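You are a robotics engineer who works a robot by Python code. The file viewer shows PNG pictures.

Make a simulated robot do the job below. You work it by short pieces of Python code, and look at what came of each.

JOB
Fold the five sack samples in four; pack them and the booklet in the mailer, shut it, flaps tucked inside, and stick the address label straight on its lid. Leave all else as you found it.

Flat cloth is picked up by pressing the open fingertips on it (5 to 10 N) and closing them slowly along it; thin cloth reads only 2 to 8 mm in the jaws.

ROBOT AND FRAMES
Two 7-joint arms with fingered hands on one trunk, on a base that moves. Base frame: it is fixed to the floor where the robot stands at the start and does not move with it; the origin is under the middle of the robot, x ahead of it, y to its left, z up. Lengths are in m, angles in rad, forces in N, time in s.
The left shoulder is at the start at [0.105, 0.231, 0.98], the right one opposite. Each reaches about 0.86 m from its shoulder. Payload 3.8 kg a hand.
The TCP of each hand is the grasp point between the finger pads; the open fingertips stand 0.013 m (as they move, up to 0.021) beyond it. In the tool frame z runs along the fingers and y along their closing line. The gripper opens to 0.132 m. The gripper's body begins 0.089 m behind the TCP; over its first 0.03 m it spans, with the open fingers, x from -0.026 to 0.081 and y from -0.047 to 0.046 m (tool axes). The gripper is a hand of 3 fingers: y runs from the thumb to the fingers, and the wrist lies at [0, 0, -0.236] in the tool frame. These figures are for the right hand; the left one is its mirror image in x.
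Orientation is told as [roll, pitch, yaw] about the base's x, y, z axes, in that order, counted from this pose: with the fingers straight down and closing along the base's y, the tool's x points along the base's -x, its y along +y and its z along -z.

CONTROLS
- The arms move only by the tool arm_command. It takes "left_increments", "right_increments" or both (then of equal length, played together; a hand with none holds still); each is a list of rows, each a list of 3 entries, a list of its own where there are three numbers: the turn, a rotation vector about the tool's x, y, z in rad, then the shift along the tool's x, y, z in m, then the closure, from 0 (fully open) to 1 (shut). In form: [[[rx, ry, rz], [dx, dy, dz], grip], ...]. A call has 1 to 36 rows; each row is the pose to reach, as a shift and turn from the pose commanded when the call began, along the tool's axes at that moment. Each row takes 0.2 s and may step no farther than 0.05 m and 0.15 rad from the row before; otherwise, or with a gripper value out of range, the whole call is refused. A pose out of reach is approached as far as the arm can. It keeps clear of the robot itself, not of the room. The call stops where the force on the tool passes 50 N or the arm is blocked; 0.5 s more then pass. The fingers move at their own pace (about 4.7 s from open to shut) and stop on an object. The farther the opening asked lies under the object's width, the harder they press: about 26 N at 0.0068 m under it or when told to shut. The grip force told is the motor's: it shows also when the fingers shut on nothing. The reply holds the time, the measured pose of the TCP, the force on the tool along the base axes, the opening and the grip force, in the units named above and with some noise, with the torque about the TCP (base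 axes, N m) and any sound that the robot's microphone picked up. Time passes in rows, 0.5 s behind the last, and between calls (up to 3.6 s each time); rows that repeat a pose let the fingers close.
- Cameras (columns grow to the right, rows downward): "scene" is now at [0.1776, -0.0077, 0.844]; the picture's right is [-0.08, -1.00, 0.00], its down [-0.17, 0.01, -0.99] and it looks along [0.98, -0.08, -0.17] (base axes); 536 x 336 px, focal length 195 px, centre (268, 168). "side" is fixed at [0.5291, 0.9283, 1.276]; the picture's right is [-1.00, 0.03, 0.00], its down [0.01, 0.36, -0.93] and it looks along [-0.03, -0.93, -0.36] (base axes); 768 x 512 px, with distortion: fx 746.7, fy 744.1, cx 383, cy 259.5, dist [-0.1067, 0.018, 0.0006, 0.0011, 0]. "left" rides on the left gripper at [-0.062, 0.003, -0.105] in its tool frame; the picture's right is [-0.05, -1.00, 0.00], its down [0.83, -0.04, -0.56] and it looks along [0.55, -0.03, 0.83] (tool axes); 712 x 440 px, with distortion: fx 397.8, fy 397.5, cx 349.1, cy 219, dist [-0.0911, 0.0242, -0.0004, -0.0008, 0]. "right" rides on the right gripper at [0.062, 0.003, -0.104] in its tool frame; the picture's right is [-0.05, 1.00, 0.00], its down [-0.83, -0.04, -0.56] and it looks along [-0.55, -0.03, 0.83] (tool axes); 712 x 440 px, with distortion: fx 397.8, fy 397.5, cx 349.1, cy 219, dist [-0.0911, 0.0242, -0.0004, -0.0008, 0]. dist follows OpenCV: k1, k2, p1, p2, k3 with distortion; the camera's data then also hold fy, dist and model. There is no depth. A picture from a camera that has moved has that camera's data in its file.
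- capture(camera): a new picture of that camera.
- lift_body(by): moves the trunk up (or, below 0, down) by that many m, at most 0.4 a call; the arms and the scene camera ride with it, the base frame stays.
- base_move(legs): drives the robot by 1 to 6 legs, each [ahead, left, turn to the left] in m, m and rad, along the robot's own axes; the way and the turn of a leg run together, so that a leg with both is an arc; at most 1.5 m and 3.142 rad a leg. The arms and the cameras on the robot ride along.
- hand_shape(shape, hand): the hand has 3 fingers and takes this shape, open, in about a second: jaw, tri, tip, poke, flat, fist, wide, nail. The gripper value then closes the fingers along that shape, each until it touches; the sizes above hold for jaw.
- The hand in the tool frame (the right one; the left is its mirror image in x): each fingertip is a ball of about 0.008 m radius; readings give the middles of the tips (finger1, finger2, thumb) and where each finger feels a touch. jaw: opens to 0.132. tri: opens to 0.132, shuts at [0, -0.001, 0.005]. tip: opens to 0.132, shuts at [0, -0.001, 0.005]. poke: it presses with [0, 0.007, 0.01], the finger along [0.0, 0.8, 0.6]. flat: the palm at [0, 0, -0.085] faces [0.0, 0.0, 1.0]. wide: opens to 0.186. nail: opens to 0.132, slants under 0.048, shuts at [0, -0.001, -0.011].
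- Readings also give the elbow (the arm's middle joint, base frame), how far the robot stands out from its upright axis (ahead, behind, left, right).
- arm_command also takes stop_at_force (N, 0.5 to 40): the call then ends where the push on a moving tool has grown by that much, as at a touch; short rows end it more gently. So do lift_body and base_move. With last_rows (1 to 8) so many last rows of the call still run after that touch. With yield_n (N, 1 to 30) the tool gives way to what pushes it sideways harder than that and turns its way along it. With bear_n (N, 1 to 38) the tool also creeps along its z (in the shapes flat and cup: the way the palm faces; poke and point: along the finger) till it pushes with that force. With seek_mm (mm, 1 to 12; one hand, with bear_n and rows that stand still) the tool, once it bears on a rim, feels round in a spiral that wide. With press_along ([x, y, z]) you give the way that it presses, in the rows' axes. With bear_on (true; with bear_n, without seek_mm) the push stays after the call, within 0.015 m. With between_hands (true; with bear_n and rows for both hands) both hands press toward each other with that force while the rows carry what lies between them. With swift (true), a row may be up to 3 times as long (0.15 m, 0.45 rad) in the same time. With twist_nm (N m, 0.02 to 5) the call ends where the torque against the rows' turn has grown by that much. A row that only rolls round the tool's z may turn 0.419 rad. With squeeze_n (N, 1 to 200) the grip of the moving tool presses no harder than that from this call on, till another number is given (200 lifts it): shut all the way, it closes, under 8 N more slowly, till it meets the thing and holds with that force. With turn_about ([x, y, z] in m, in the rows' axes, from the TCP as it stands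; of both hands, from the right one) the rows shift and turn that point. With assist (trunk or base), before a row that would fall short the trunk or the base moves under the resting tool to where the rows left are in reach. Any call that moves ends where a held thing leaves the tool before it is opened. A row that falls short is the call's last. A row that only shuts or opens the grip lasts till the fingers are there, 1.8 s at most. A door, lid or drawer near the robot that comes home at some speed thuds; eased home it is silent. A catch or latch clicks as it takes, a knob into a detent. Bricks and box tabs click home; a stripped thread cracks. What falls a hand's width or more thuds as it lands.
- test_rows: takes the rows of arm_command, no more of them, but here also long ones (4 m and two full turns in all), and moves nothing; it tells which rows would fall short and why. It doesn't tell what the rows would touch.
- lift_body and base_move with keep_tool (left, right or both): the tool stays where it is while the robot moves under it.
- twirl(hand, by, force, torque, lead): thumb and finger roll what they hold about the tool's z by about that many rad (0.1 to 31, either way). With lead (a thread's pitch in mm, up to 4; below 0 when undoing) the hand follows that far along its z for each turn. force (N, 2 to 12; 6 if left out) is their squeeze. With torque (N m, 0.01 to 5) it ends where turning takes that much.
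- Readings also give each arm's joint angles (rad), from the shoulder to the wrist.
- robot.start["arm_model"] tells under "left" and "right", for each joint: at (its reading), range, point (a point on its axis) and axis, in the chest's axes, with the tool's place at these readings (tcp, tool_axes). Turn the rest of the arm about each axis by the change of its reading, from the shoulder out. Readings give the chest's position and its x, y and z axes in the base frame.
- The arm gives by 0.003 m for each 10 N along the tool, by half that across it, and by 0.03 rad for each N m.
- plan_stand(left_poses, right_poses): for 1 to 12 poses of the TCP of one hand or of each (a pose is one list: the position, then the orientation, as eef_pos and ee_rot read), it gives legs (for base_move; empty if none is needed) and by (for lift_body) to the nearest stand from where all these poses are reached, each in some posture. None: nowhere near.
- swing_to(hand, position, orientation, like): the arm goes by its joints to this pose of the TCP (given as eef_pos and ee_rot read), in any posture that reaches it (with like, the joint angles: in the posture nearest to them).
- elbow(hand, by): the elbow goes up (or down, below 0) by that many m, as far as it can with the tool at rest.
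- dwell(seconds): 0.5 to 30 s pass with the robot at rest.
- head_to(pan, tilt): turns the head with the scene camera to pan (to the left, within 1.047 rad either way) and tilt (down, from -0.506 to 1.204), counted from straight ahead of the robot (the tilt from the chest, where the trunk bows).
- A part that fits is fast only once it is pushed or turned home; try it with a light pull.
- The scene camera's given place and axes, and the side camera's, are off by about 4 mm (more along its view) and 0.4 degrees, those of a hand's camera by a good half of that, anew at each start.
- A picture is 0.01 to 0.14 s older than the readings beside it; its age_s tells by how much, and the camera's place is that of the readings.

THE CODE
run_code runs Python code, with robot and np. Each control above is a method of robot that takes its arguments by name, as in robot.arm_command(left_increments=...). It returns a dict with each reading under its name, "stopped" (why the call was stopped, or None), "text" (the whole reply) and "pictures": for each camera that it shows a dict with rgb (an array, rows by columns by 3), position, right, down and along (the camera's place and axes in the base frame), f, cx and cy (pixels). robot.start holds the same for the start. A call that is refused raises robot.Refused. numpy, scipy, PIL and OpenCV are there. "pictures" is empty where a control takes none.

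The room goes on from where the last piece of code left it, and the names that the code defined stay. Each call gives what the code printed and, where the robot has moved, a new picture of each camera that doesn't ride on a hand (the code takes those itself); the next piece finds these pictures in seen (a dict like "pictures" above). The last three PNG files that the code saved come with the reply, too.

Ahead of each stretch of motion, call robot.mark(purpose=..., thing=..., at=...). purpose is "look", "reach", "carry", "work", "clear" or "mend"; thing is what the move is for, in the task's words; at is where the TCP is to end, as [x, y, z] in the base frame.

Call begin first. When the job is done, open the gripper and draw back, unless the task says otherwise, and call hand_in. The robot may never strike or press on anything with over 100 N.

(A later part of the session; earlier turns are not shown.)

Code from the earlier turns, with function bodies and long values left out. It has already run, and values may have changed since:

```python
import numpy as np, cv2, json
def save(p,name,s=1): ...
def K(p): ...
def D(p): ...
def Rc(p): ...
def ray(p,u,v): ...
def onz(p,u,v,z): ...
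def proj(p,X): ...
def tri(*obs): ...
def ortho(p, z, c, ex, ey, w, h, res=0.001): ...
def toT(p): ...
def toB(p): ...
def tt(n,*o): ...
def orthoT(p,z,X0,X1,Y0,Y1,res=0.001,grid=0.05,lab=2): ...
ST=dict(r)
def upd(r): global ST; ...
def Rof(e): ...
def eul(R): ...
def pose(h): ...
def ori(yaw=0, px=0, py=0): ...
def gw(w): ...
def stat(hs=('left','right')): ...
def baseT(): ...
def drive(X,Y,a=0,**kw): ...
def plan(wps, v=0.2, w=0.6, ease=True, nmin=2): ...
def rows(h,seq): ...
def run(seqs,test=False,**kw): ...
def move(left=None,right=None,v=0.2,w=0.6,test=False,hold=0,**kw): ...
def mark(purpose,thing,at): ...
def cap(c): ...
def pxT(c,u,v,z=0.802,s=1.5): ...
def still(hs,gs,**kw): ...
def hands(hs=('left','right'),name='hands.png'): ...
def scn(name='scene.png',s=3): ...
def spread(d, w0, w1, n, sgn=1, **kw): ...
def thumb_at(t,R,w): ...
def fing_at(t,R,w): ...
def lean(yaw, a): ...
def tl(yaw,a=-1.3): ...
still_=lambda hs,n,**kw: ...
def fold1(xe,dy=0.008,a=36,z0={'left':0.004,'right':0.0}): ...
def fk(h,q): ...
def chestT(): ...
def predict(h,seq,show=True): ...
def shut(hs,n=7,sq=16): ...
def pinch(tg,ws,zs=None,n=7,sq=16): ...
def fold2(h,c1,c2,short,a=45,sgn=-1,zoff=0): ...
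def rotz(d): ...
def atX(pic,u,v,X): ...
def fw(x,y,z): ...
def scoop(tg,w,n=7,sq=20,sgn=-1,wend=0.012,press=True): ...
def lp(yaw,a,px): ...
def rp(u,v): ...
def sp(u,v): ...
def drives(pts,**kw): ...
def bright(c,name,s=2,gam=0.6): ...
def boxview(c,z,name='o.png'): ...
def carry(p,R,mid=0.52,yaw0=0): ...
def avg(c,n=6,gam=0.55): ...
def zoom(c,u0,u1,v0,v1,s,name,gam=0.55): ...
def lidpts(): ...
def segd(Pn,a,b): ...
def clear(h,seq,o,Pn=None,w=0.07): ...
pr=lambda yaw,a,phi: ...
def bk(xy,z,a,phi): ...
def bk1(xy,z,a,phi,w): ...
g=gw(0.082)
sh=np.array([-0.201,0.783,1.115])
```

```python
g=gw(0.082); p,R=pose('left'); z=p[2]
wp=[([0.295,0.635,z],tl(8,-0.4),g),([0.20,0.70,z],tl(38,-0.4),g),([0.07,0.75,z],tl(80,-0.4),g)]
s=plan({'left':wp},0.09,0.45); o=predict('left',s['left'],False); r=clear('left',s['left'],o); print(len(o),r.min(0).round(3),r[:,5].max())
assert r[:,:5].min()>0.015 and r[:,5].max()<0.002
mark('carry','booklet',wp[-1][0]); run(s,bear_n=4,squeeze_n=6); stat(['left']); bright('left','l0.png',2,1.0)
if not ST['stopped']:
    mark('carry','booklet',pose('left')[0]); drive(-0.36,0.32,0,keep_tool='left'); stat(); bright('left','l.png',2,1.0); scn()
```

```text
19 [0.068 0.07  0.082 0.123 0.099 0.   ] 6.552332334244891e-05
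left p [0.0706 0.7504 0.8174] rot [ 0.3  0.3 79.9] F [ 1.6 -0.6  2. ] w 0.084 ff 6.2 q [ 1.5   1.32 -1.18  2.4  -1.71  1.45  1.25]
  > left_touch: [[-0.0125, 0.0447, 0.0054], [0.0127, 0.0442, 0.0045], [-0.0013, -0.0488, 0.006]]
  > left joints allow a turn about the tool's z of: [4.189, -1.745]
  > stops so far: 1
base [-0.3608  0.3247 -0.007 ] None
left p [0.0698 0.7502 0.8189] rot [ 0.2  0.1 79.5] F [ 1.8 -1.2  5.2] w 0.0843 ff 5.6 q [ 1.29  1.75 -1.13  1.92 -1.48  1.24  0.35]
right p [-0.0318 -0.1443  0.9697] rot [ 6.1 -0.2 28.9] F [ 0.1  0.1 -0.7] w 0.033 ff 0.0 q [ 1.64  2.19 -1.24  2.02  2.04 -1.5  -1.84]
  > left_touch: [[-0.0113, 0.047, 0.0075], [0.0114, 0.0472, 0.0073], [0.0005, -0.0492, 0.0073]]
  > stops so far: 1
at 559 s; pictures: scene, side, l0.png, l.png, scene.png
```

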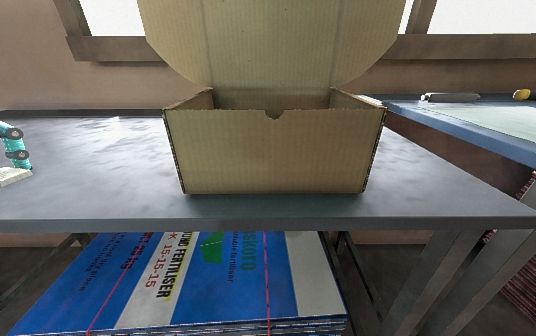

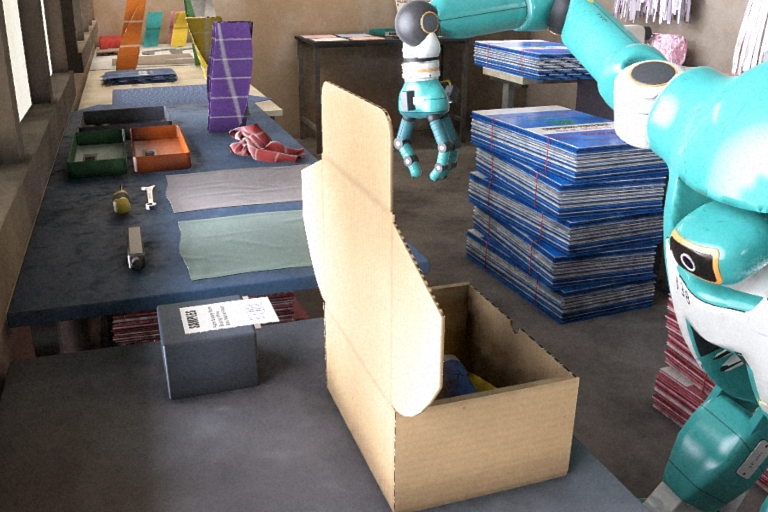

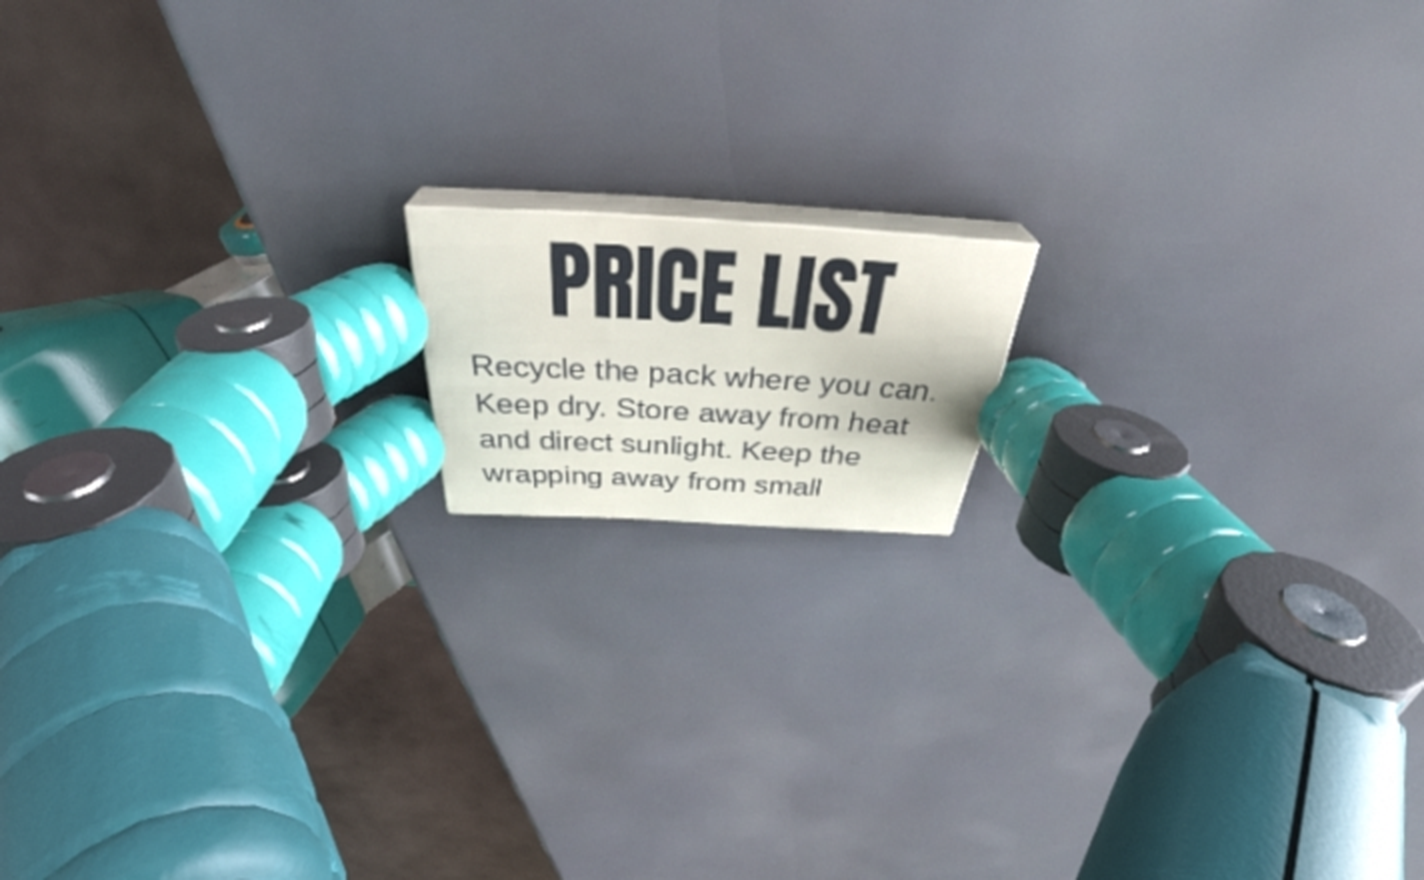

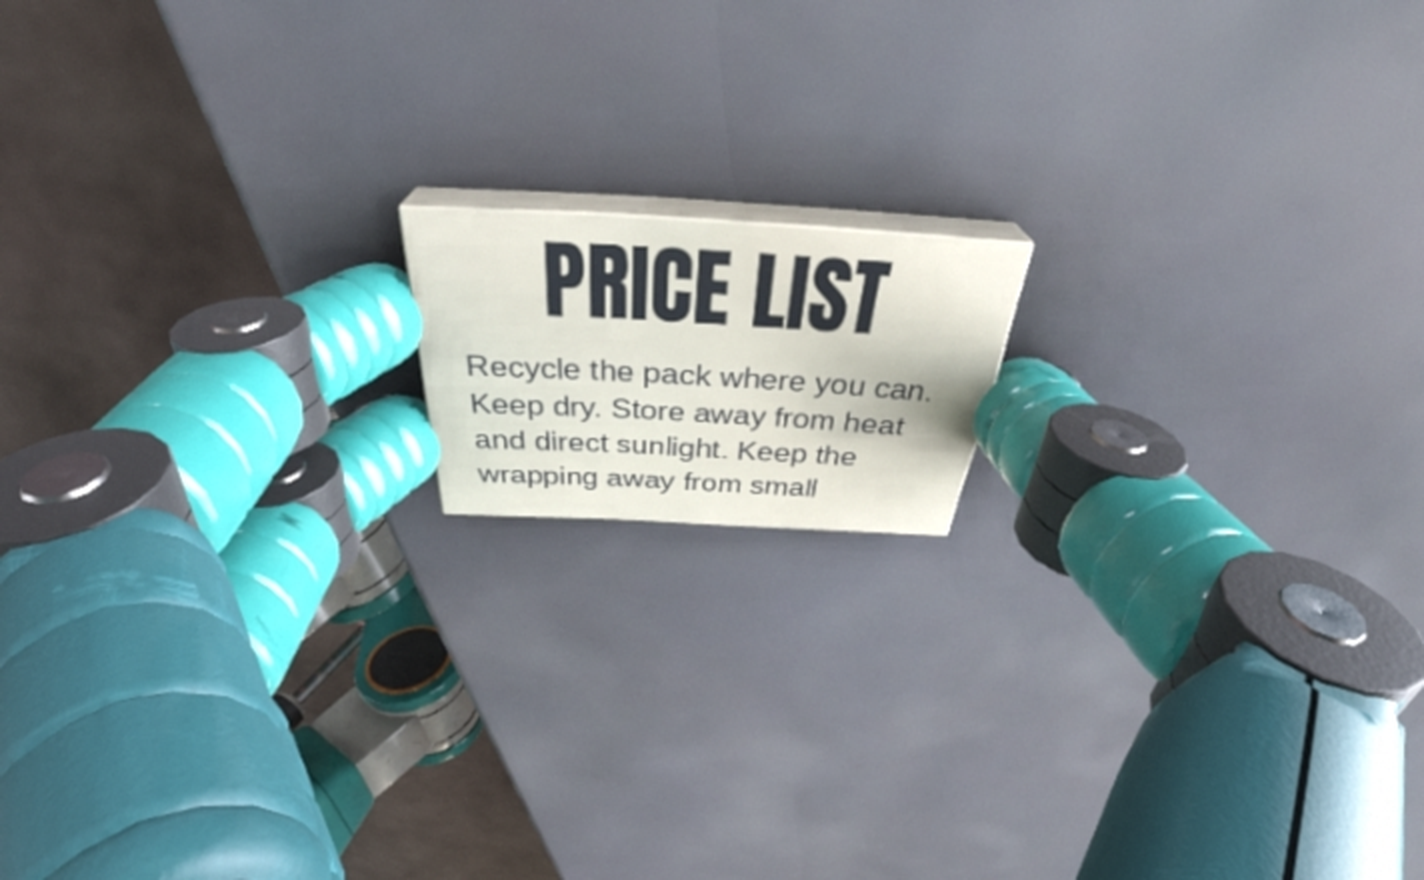

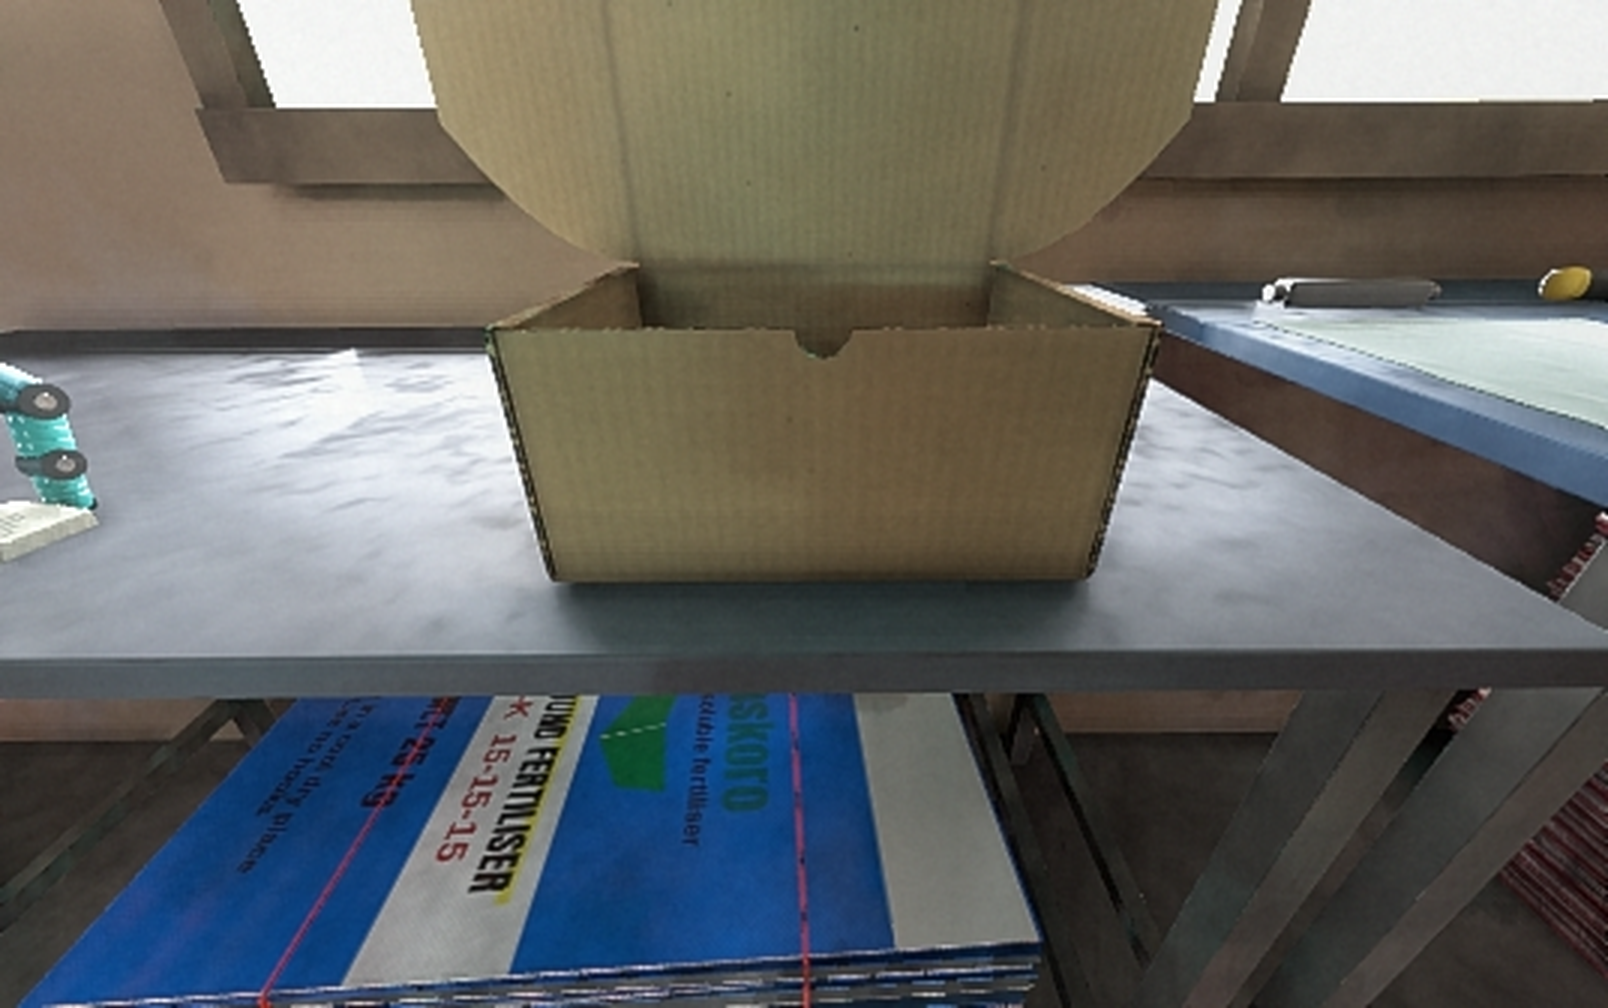

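```python
zt=0.8065
E=np.array([pxT('left',u,v,zt,2) for u,v in [(157,0),(265,255),(470,700),(563,878)]]); print(E.round(4))
cs=np.array([pxT('left',u,v,zt+0.008,2) for u,v in [(399,205),(1034,240),(948,535),(442,513)]]); print(cs.round(4),cs.mean(0)-pose('left')[0])
Xe=np.interp(0.75,E[::-1,1],E[::-1,0]); print('edge',Xe)
yw=86; e=np.array([np.sin(np.radians(yw)),-np.cos(np.radians(yw)),0]); O0=np.array([Xe,0.752,zt]); Z=np.array([0,0,1.])
def ft(f,t):   # finger-ball and thumb-ball centres in (u,z) -> pose
    f=np.array(f); t=np.array(t); d=t-f; sp=np.linalg.norm(d); R=lean(yw,np.degrees(np.arctan2(d[1],d[0]))); m=(f+t)/2
    return (O0+e*m[0]+Z*m[1]-R[:,2]*0.0045,R,gw(sp-0.0165))
c=0.0125
w1=[(O0+e*0.045+Z*0.014,tl(83,-0.4),gw(0.086)),(O0+e*(c-0.002)+Z*0.014,tl(yw,-0.4),gw(0.089))]
w2=[ft((-0.046,0.006),(0.068,0.014)),ft((-0.046,-0.012),(0.069,0.024)),ft((-0.033,-0.023),(0.069,0.024)),ft((-0.015,-0.0225),(0.068,0.0225))]
for x in w2: print(x[0].round(4),np.degrees(eul(x[1])).round(1),round(0.132*(1-x[2]),4))
s=plan({'left':w1+w2},0.04,0.3)['left']; o=predict('left',s); print(max(x[3] for x in o))
mark('carry','booklet',w1[-1][0]); move(left=w1,v=0.04); stat(['left']); bright('left','l0.png',2,1.0)
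```

```text
[[0.0049 0.8146 0.8065]
 [0.005  0.7778 0.8065]
 [0.006  0.6694 0.8065]
 [0.0082 0.5859 0.8065]]
[[0.0323 0.7843 0.8145]
 [0.1206 0.7677 0.8145]
 [0.1105 0.7134 0.8145]
 [0.0215 0.7301 0.8145]] [ 0.0014 -0.0013 -0.0044]
edge 0.005295118289878931
[0.016  0.7513 0.821 ] [-4.  0. 86.] 0.0978
[0.0154 0.7513 0.8168] [-17.4   0.   86. ] 0.104
[0.0214 0.7509 0.8111] [-24.7   0.   86. ] 0.0958
[0.0296 0.7503 0.8105] [-28.5   0.   86. ] 0.0779
[ 1.29  1.76 -1.13  1.94 -1.48  1.23  0.37] elb [-0.189  0.869  1.153] wr [0.067 0.75  1.056] 0.0
[ 1.26  1.83 -1.14  2.02 -1.48  1.19  0.45] elb [-0.206  0.871  1.166] wr [0.044 0.749 1.057] 0.0
[ 1.23  1.9  -1.15  2.11 -1.47  1.14  0.49] elb [-0.225  0.871  1.182] wr [0.019 0.751 1.057] 0.0001
[ 1.2   2.   -1.18  2.2  -1.56  0.94  0.54] elb [-0.248  0.869  1.201] wr [-0.014  0.753  1.055] 0.0
[ 1.14  2.09 -1.25  2.31 -1.77  0.68  0.68] elb [-0.269  0.864  1.22 ] wr [-0.054  0.756  1.043] 0.0
[ 1.12  2.11 -1.35  2.36 -2.17  0.49  0.99] elb [-0.275  0.863  1.223] wr [-0.081  0.758  1.022] 0.0001
[ 1.12  2.11 -1.37  2.36 -2.25  0.47  1.06] elb [-0.275  0.863  1.222] wr [-0.083  0.758  1.018] 0.0
8.405962822967378e-05
left p [0.0163 0.7519 0.8198] rot [ 0.2 -0.1 85.7] F [ 0.9 -0.2 -0.7] w 0.0885 ff 0.0 q [ 1.22  1.91 -1.14  2.11 -1.48  1.13  0.49]
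  > left joints allow a turn about the tool's z of: [3.491, -2.443]
  > stops so far: 1
at 561 s; pictures: scene, side, l0.png
```

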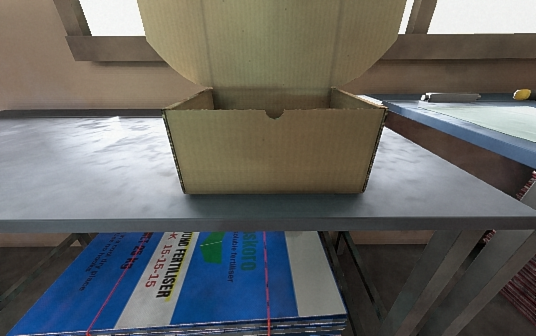

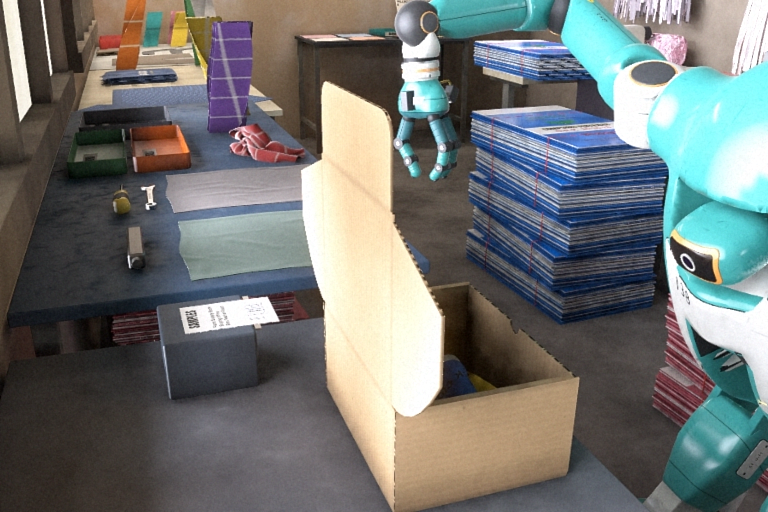

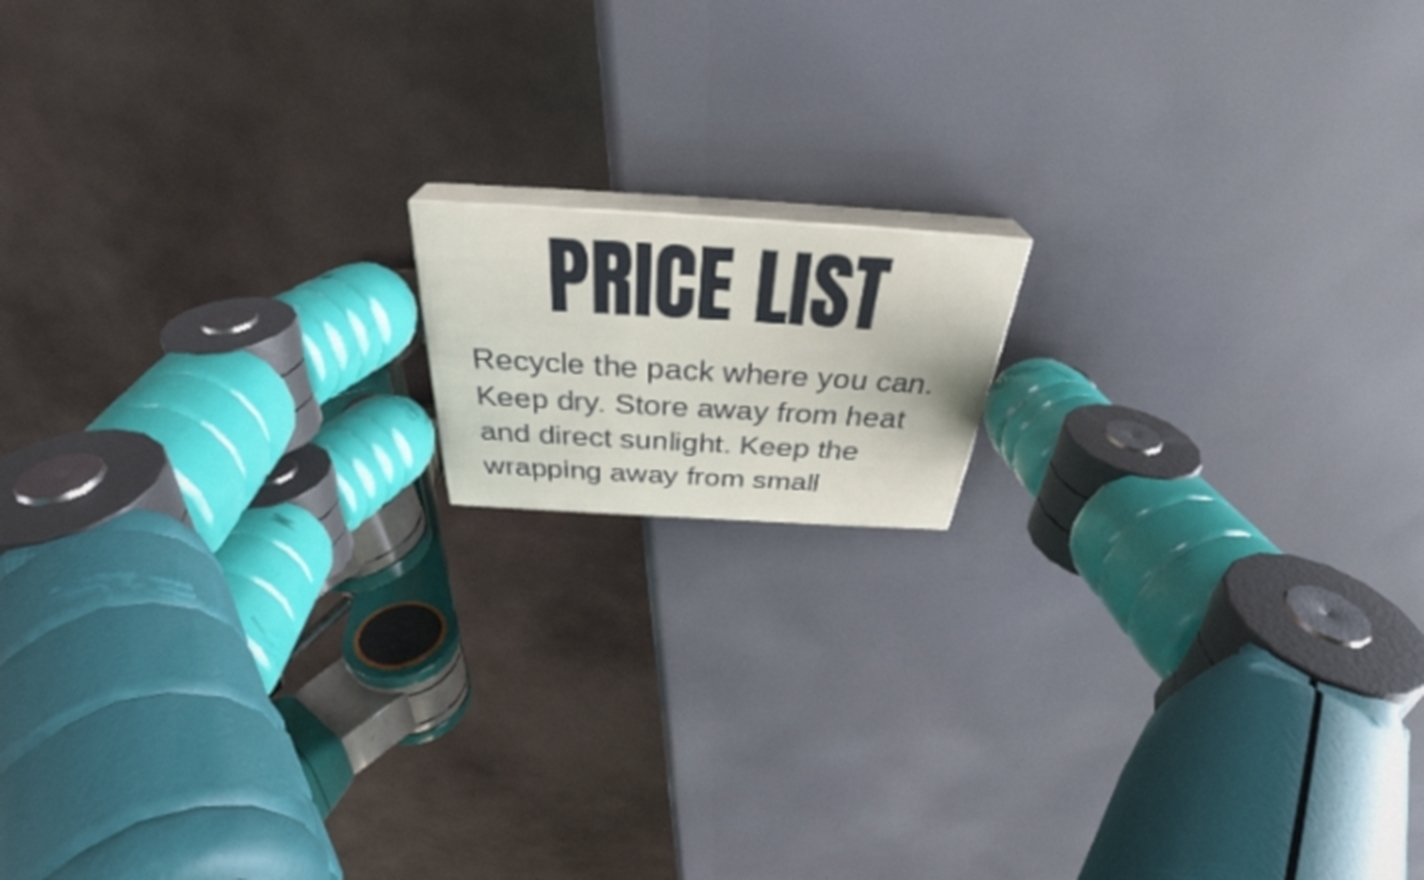

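```python
cs=np.array([pxT('left',u,v,zt+0.008,2) for u,v in [(408,201),(1033,238),(948,528),(450,503)]]); print(((cs-O0)@e).round(4))
mark('reach','booklet',w2[-1][0])
s=plan({'left':w2},[0.003,0.02,0.02,0.012],0.25); print(len(s['left'])); run(s); stat(['left']); print(ST['left_fingertips'])
p,R=pose('left'); print([(round(float((p+R@np.array(t)-O0)@e),4),round(float((p+R@np.array(t)-O0)[2]),4)) for t in ST['left_fingertips']])
bright('left','l.png',2,0.9)
```

```text
[-0.0312  0.0581  0.0575 -0.0318]
15
left p [0.0293 0.7496 0.8104] rot [-28.2   0.3  86.1] F [ 1.6  1.  -1.4] w 0.0801 ff 3.9 q [ 1.1   2.11 -1.34  2.36 -2.24  0.46  1.05]
  > left joints allow a turn about the tool's z of: [4.887, -2.094]
  > stops so far: 1
[[-0.0111, 0.0459, 0.0056], [0.0121, 0.0471, 0.0055], [0.0003, -0.0499, 0.0033]]
[(-0.0137, -0.0228), (-0.0148, -0.0231), (0.0697, 0.0246)]
at 564 s; pictures: scene, side, l.png
```

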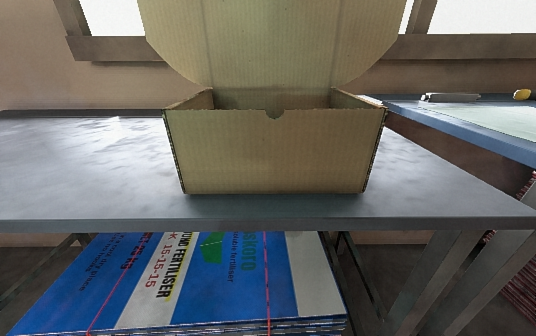

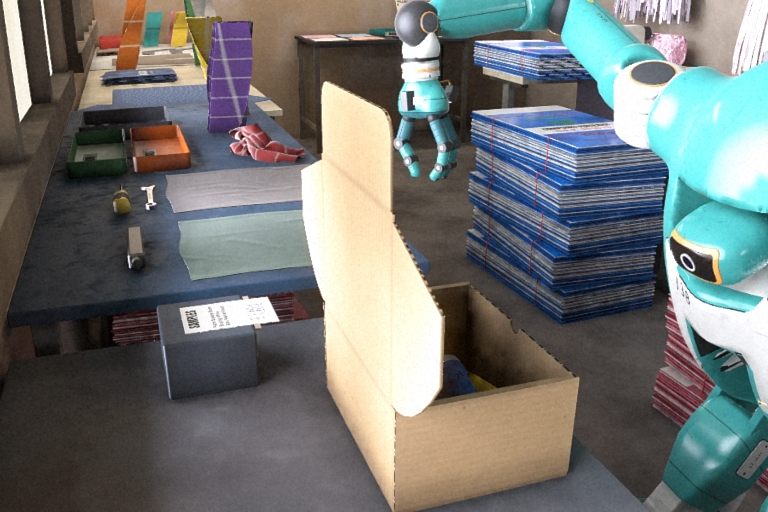

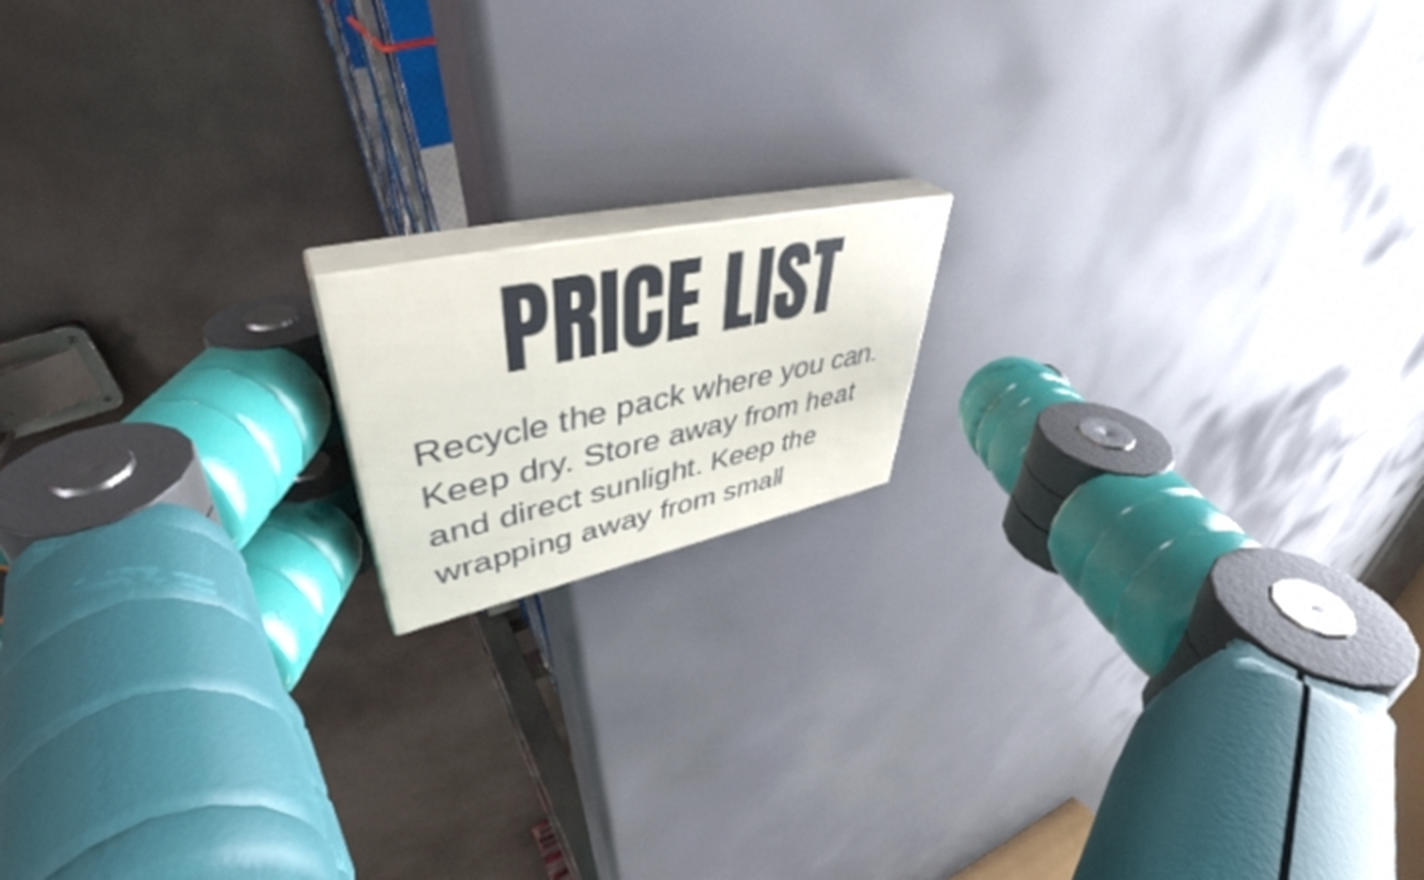

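```python
b=np.radians(28.3); cl=np.array([np.cos(b),np.sin(b)])
sch=[((-0.0145,-0.014),0.078),((-0.0145,-0.0065),0.064),((-0.0135,0.008),0.047),((-0.0085,0.025),0.033),((0.0,0.040),0.024),((0.008,0.052),0.019)]
wp=[ft(f,np.array(f)+cl*sp) for f,sp in sch]
prev=0.0945; vs=[]; pp_=pose('left')[0]
for (f,sp),x in zip(sch,wp):
    T_=max((prev-sp)/0.02,0.45); vs.append(np.linalg.norm(x[0]-pp_)/T_); prev=sp; pp_=x[0]
s=plan({'left':wp},vs,0.3); s['left']+=[(wp[-1][0],wp[-1][1],1.0)]*2; print(len(s['left'])); o=predict('left',s['left'],False); print(max(x[3] for x in o))
mark('reach','booklet',wp[-1][0]); run(s,squeeze_n=10); stat(['left']); print(ST['left_fingertips']); bright('left','l.png',2,0.9)
```

```text
23
9.238186256723405e-05
left p [0.019  0.7514 0.867 ] rot [-28.6  -0.2  86. ] F [ 1.3  1.2 -0.9] w 0.0069 ff 8.0 q [ 1.06  2.3  -1.2   2.42 -1.91  0.44  0.82]
  > left_touch: [[-0.0128, 0.0044, 0.0038], [0.008, 0.0025, 0.0045], [0.0007, -0.0075, 0.0054]]
  > left joints allow a turn about the tool's z of: [4.887, -2.269]
  > stops so far: 1
[[-0.0119, 0.0099, 0.0051], [0.0126, 0.0072, 0.0046], [0.0005, -0.0121, 0.0035]]
at 570 s; pictures: scene, side, l.png
```

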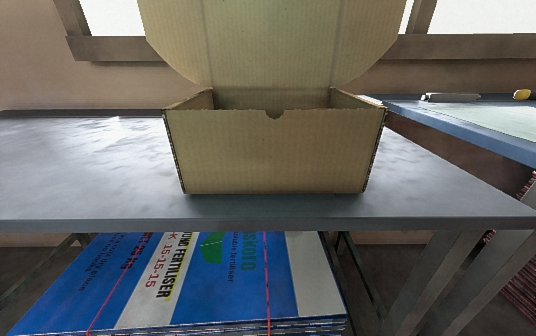

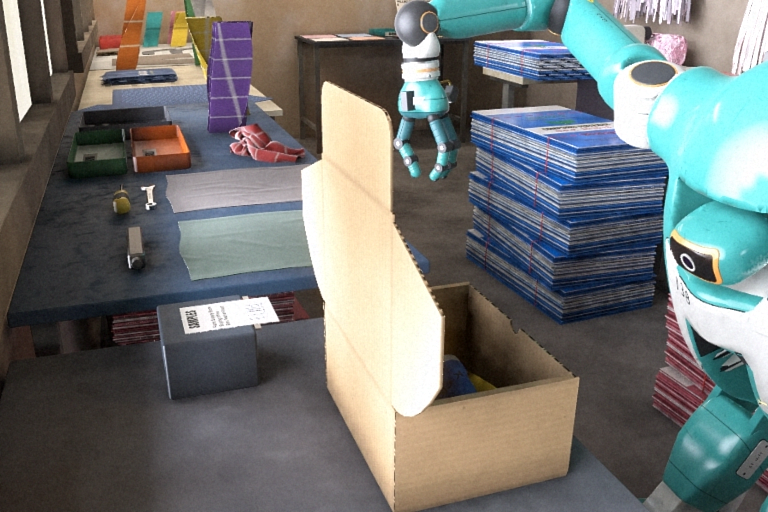

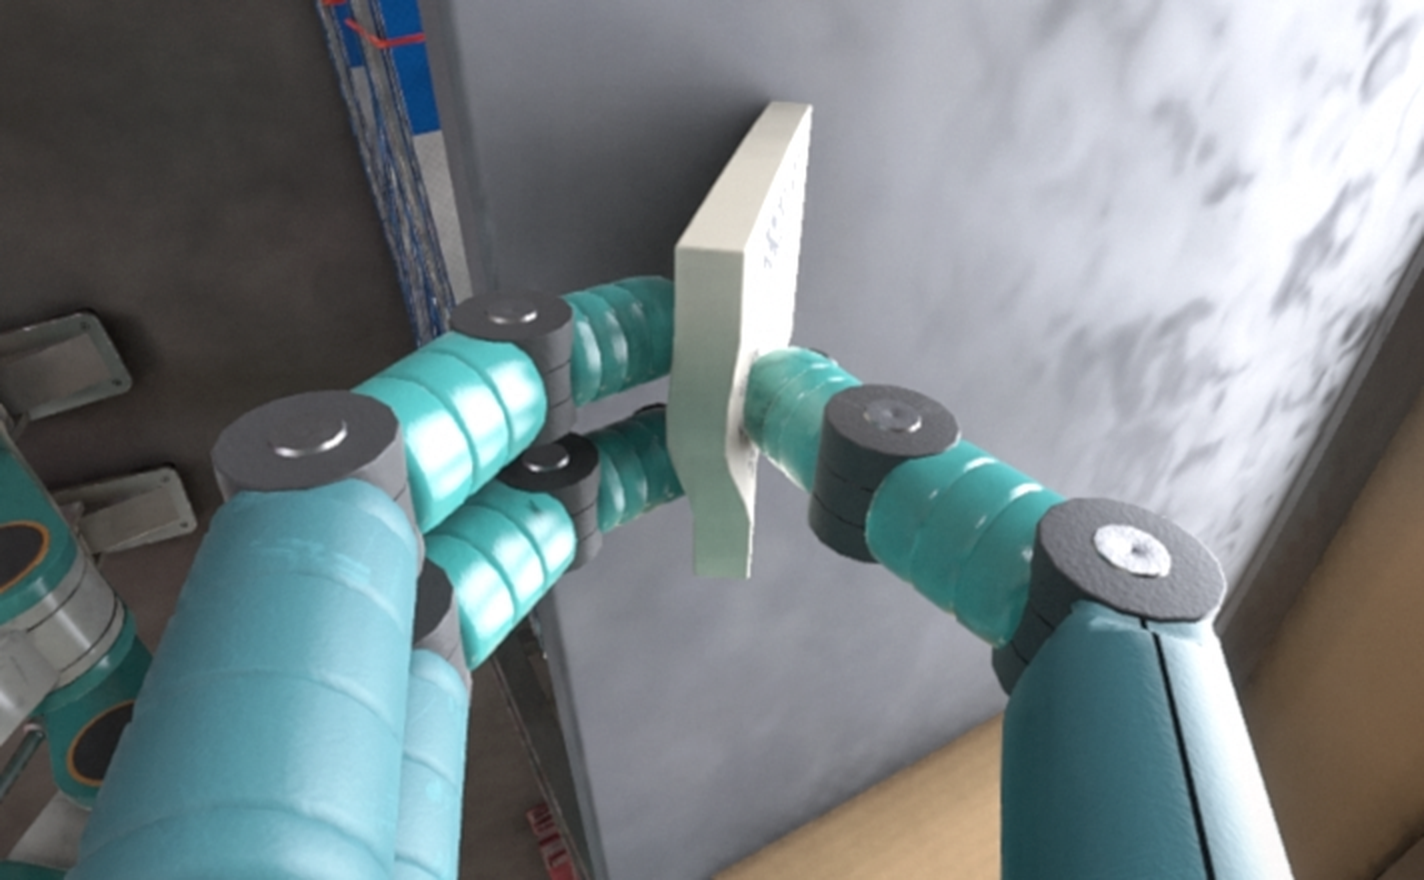

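```python
p,R=pose('left')
wp=[(p+[0.012,-0.005,0.035],R,1),([0.085,0.66,0.975],lean(58,24),1),([0.12,0.50,1.015],lean(28,32),1),([0.142,0.375,0.985],lean(12,43),1),([0.146,0.345,0.93],lean(10,47),1)]
s=plan({'left':wp},[0.07,0.16,0.18,0.16,0.1],0.55); o=predict('left',s['left']); r=clear('left',s['left'],o); print(len(o),r.min(0).round(3),r[:,5].max())
tip=np.array([a+b[:,2]*0.078 for a,b,_ in s['left']]); print(tip[(tip[:,1]>0.41)&(tip[:,1]<0.48)].round(3))
assert r[:,:5].min()>0.008 and r[:,5].max()<0.002
mark('carry','booklet',[0.146,0.335,0.89]); run(s); stat(['left']); bright('left','l.png',2,0.6); save(cap('side'),'side.png',2); boxview('left',0.845)
```

```text
[ 1.06  2.31 -1.18  2.42 -1.86  0.44  0.78] elb [-0.31   0.837  1.27 ] wr [-0.093  0.758  1.08 ] 0.0
[ 1.09  2.34 -1.05  2.37 -1.49  0.53  0.45] elb [-0.317  0.831  1.278] wr [-0.073  0.756  1.122] 0.0
[ 1.2   2.13 -0.8   2.23 -1.24  0.89  0.11] elb [-0.277  0.855  1.239] wr [-0.014  0.726  1.178] 0.0
[ 1.3   1.83 -0.63  2.15 -1.24  1.15  0.01] elb [-0.205  0.867  1.183] wr [0.025 0.677 1.207] 0.0
[ 1.46  1.48 -0.62  2.08 -1.31  1.29 -0.06] elb [-0.114  0.838  1.129] wr [0.061 0.611 1.216] 0.0
[ 1.5   1.2  -0.7   2.   -1.41  1.2  -0.15] elb [-0.052  0.79   1.086] wr [0.095 0.547 1.179] 0.0
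[ 1.44  1.06 -0.74  1.94 -1.47  1.09 -0.27] elb [-0.035  0.765  1.047] wr [0.113 0.518 1.126] 0.0
[ 1.37  1.03 -0.76  1.93 -1.5   1.02 -0.33] elb [-0.039  0.763  1.026] wr [0.116 0.515 1.091] 0.0
21 [0.082 0.064 0.042 0.018 0.026 0.   ] 7.182458526143981e-05
[[0.139 0.464 0.949]
 [0.144 0.428 0.948]]
left p [0.1483 0.3449 0.9288] rot [-46.9   0.2  10.1] F [ 2.2  0.3 -4.5] w 0.0054 ff 10.4 q [ 1.4   1.05 -0.81  1.92 -1.48  0.99 -0.33]
  > left_touch: [[-0.0109, 0.0017, 0.0024], [0.0093, 0.0019, 0.0051], [0.0009, -0.0065, 0.0049]]
  > left joints allow a turn about the tool's z of: [2.618, -3.316]
  > stops so far: 1
at 574 s; pictures: scene, side, l.png, side.png, o.png
```

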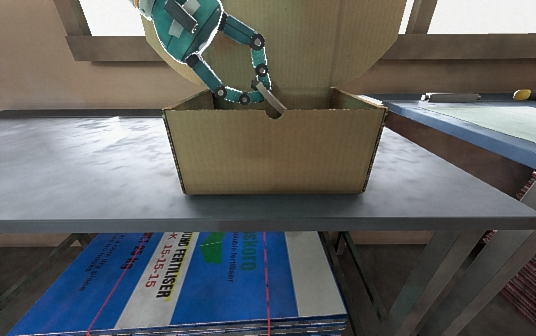

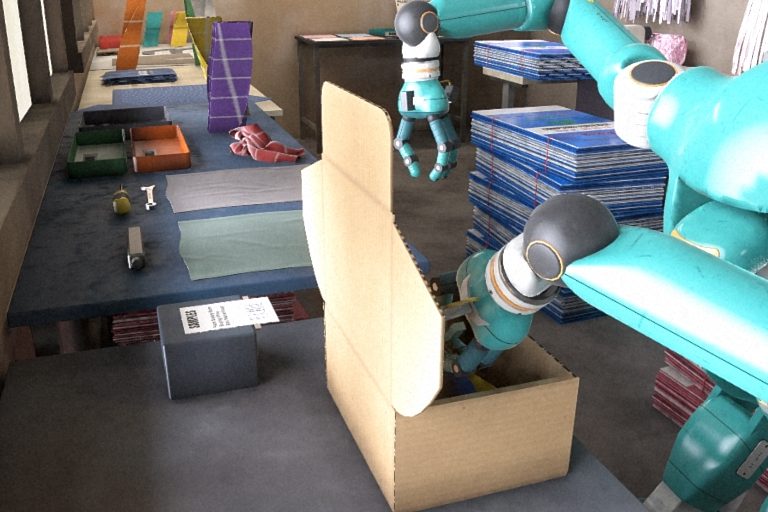

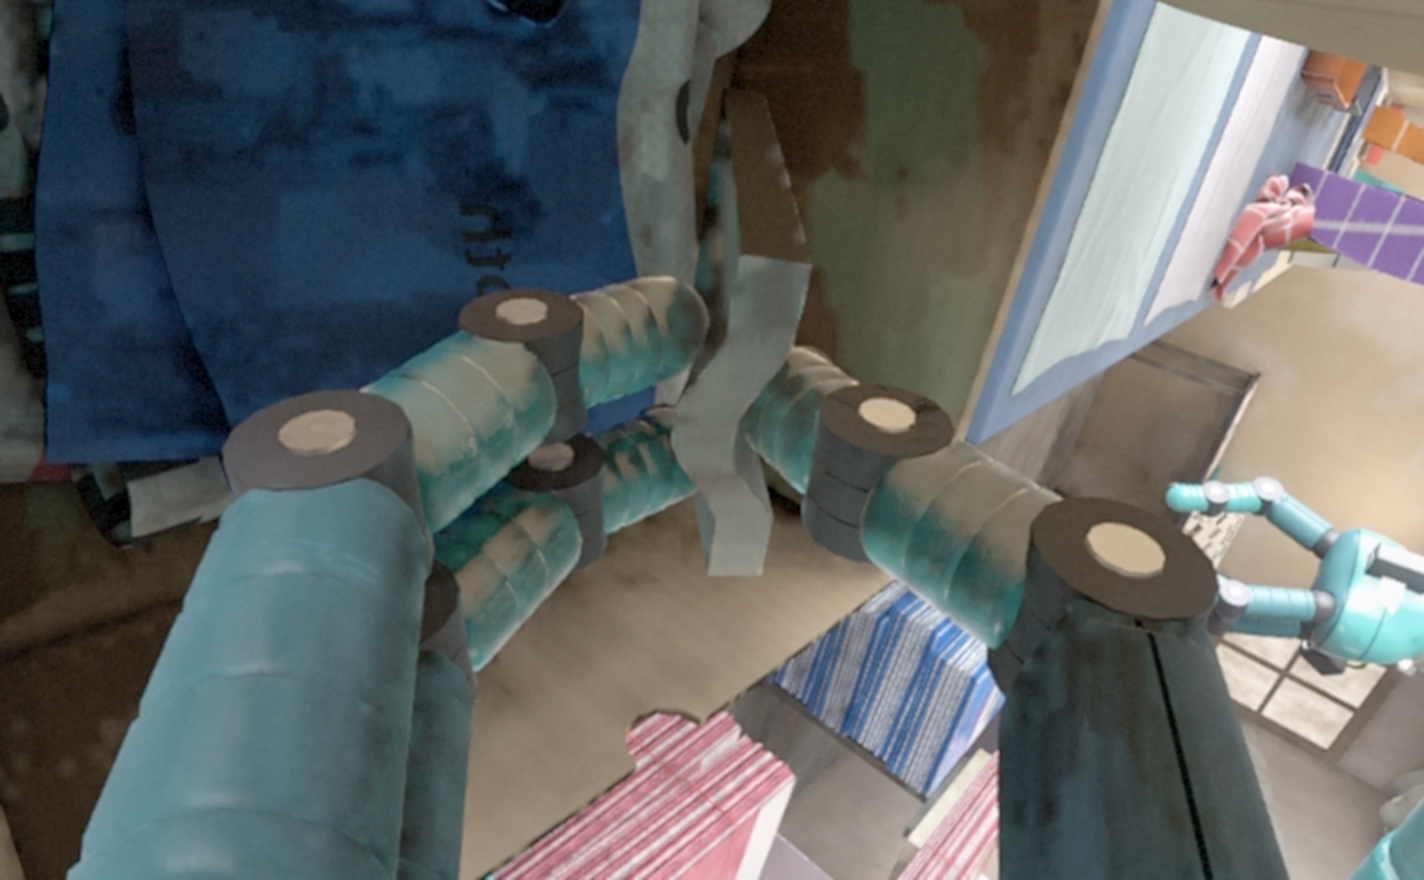

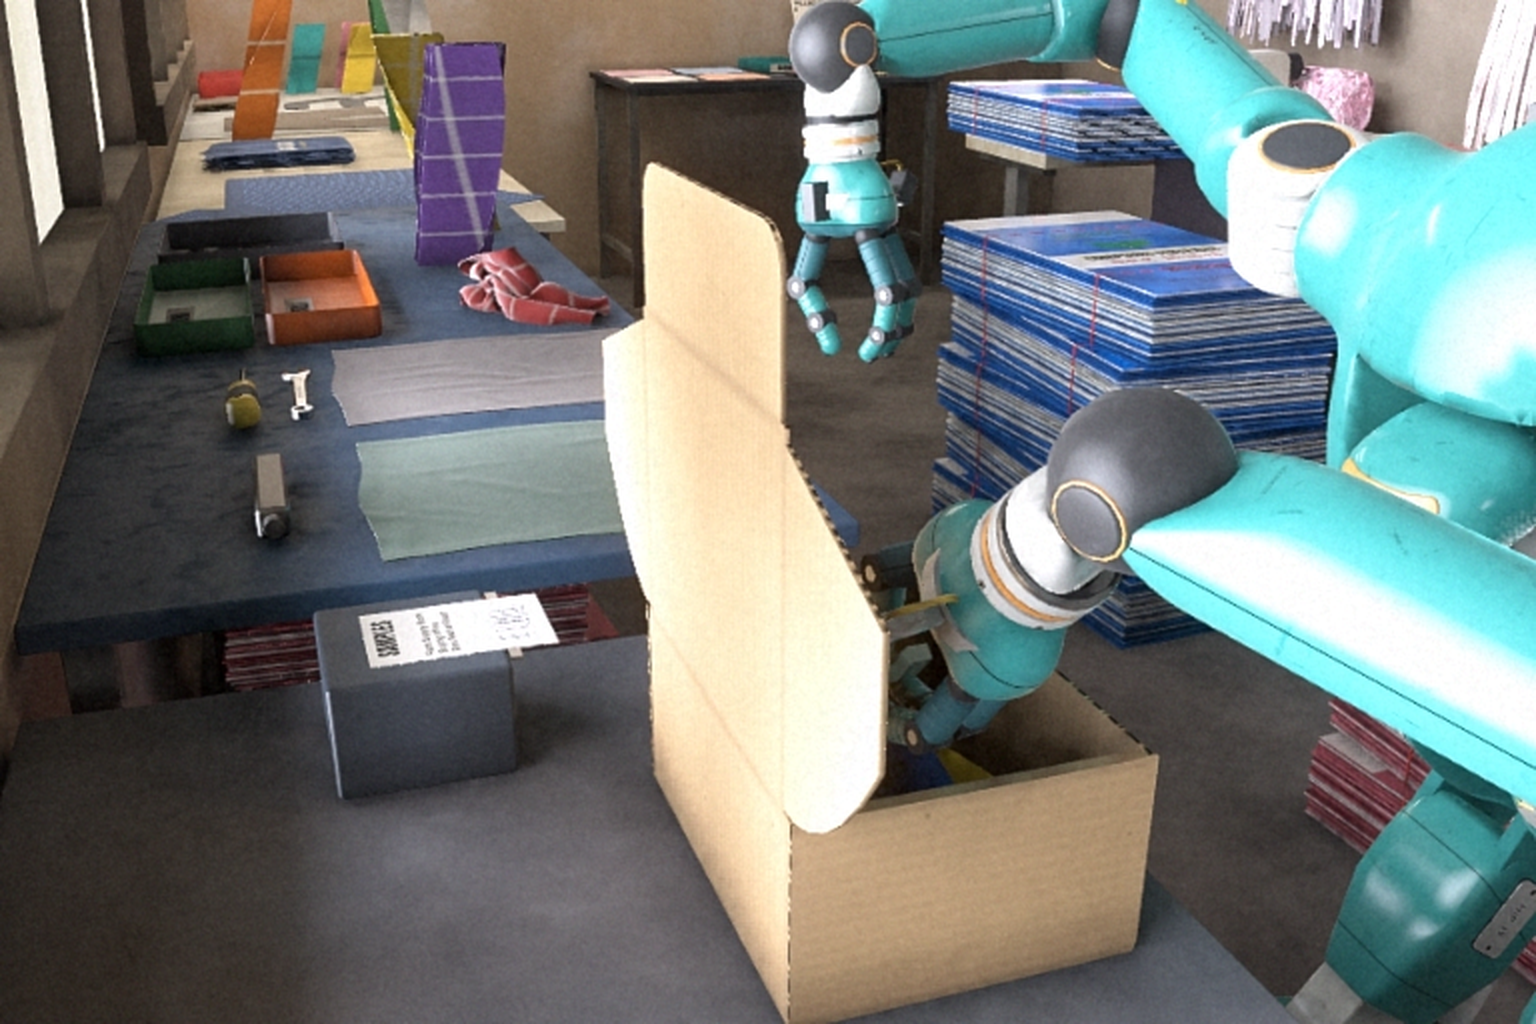

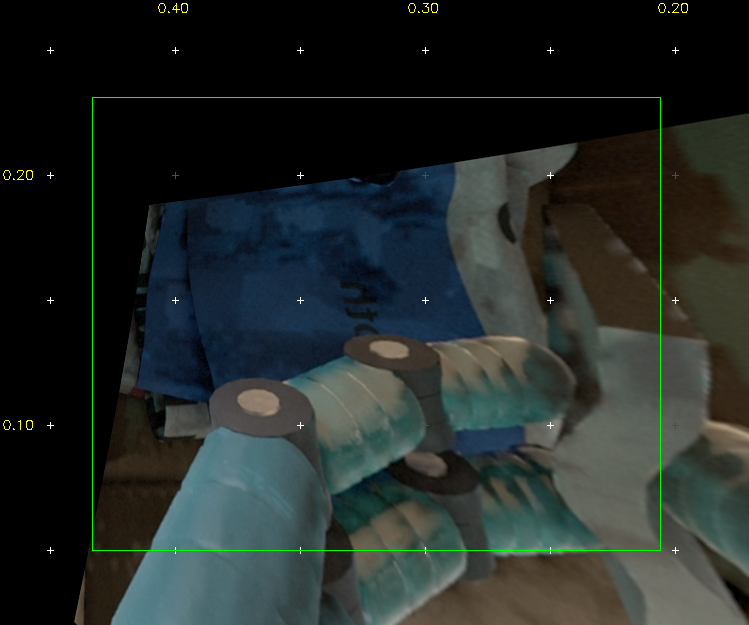

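```python
R=lean(10,47)
w1=[([0.148,0.335,0.90],R,1),([0.148,0.333,0.888],R,1)]
w2=[([0.148,0.335,0.888],R,gw(0.022)),([0.146,0.356,0.898],lean(10,43),gw(0.028)),([0.14,0.385,0.965],lean(25,28),gw(0.028)),([0.13,0.40,1.0],lean(45,12),gw(0.03))]
s=plan({'left':w1+w2},0.05,0.5); o=predict('left',s['left'],False); r=clear('left',s['left'],o); print(len(o),r.min(0).round(3),r[:,5].max())
assert r[:,:5].min()>0.004 and r[:,5].max()<0.002
mark('carry','booklet',w1[-1][0]); move(left=w1,v=0.05); stat(['left'])
mark('clear','booklet',w2[-1][0]); move(left=w2,v=[0.003,0.04,0.12,0.12],w=0.55); stat(['left']); bright('left','l.png',2,0.6); boxview('left',0.85); save(cap('side'),'side.png',2)
```

```text
20 [ 0.076  0.023  0.005  0.016 -0.002  0.   ] 7.233429746176562e-05
Traceback (most recent call last):
  File "code204", line 5, in <module>
    assert r[:,:5].min()>0.004 and r[:,5].max()<0.002
           ^^^^^^^^^^^^^^^^^^^^^^^^^^^^^^^^^^^^^^^^^^
AssertionError
at 574 s; pictures: none, as the robot has not moved
```

```python
R=lean(10,40)
w1=[([0.147,0.332,0.905],lean(10,42),1),([0.147,0.328,0.893],R,1)]
w2=[([0.147,0.33,0.893],R,gw(0.022)),([0.145,0.349,0.905],lean(10,36),gw(0.028)),([0.138,0.375,0.965],lean(25,24),gw(0.028)),([0.13,0.40,1.0],lean(45,12),gw(0.03))]
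s=plan({'left':w1+w2},0.05,0.5); o=predict('left',s['left'],False); r=clear('left',s['left'],o); print(len(o),r.min(0).round(3),r[:,5].max())
assert r[:,:5].min()>0.006 and r[:,5].max()<0.002
mark('carry','booklet',w1[-1][0]); move(left=w1,v=0.05); stat(['left'])
mark('clear','booklet',w2[-1][0]); move(left=w2,v=[0.003,0.04,0.12,0.12],w=0.55); stat(['left']); bright('left','l.png',2,0.6); boxview('left',0.85); save(cap('side'),'side.png',2)
```

```text
19 [0.073 0.043 0.024 0.016 0.011 0.   ] 6.552897072387735e-05
left p [0.1465 0.3285 0.8932] rot [-40.   -0.2  10.1] F [ 1.6  0.2 -3.9] w 0.0054 ff 10.1 q [ 1.46  0.97 -0.91  1.89 -1.6   1.05 -0.24]
  > left_touch: [[-0.0115, 0.0034, 0.003], [0.009, 0.0017, 0.0053], [0.0007, -0.007, 0.005]]
  > left joints allow a turn about the tool's z of: [2.618, -3.142]
  > stops so far: 1
left p [0.1307 0.3995 1.    ] rot [-11.7   0.3  45.3] F [ 0.8  0.3 -1.4] w 0.0306 ff 0.1 q [ 1.91  0.99 -1.    1.87 -1.48  1.65  0.55]
  > left joints allow a turn about the tool's z of: [3.491, -2.443]
  > stops so far: 1
at 579 s; pictures: scene, side, l.png, o.png, side.png
```

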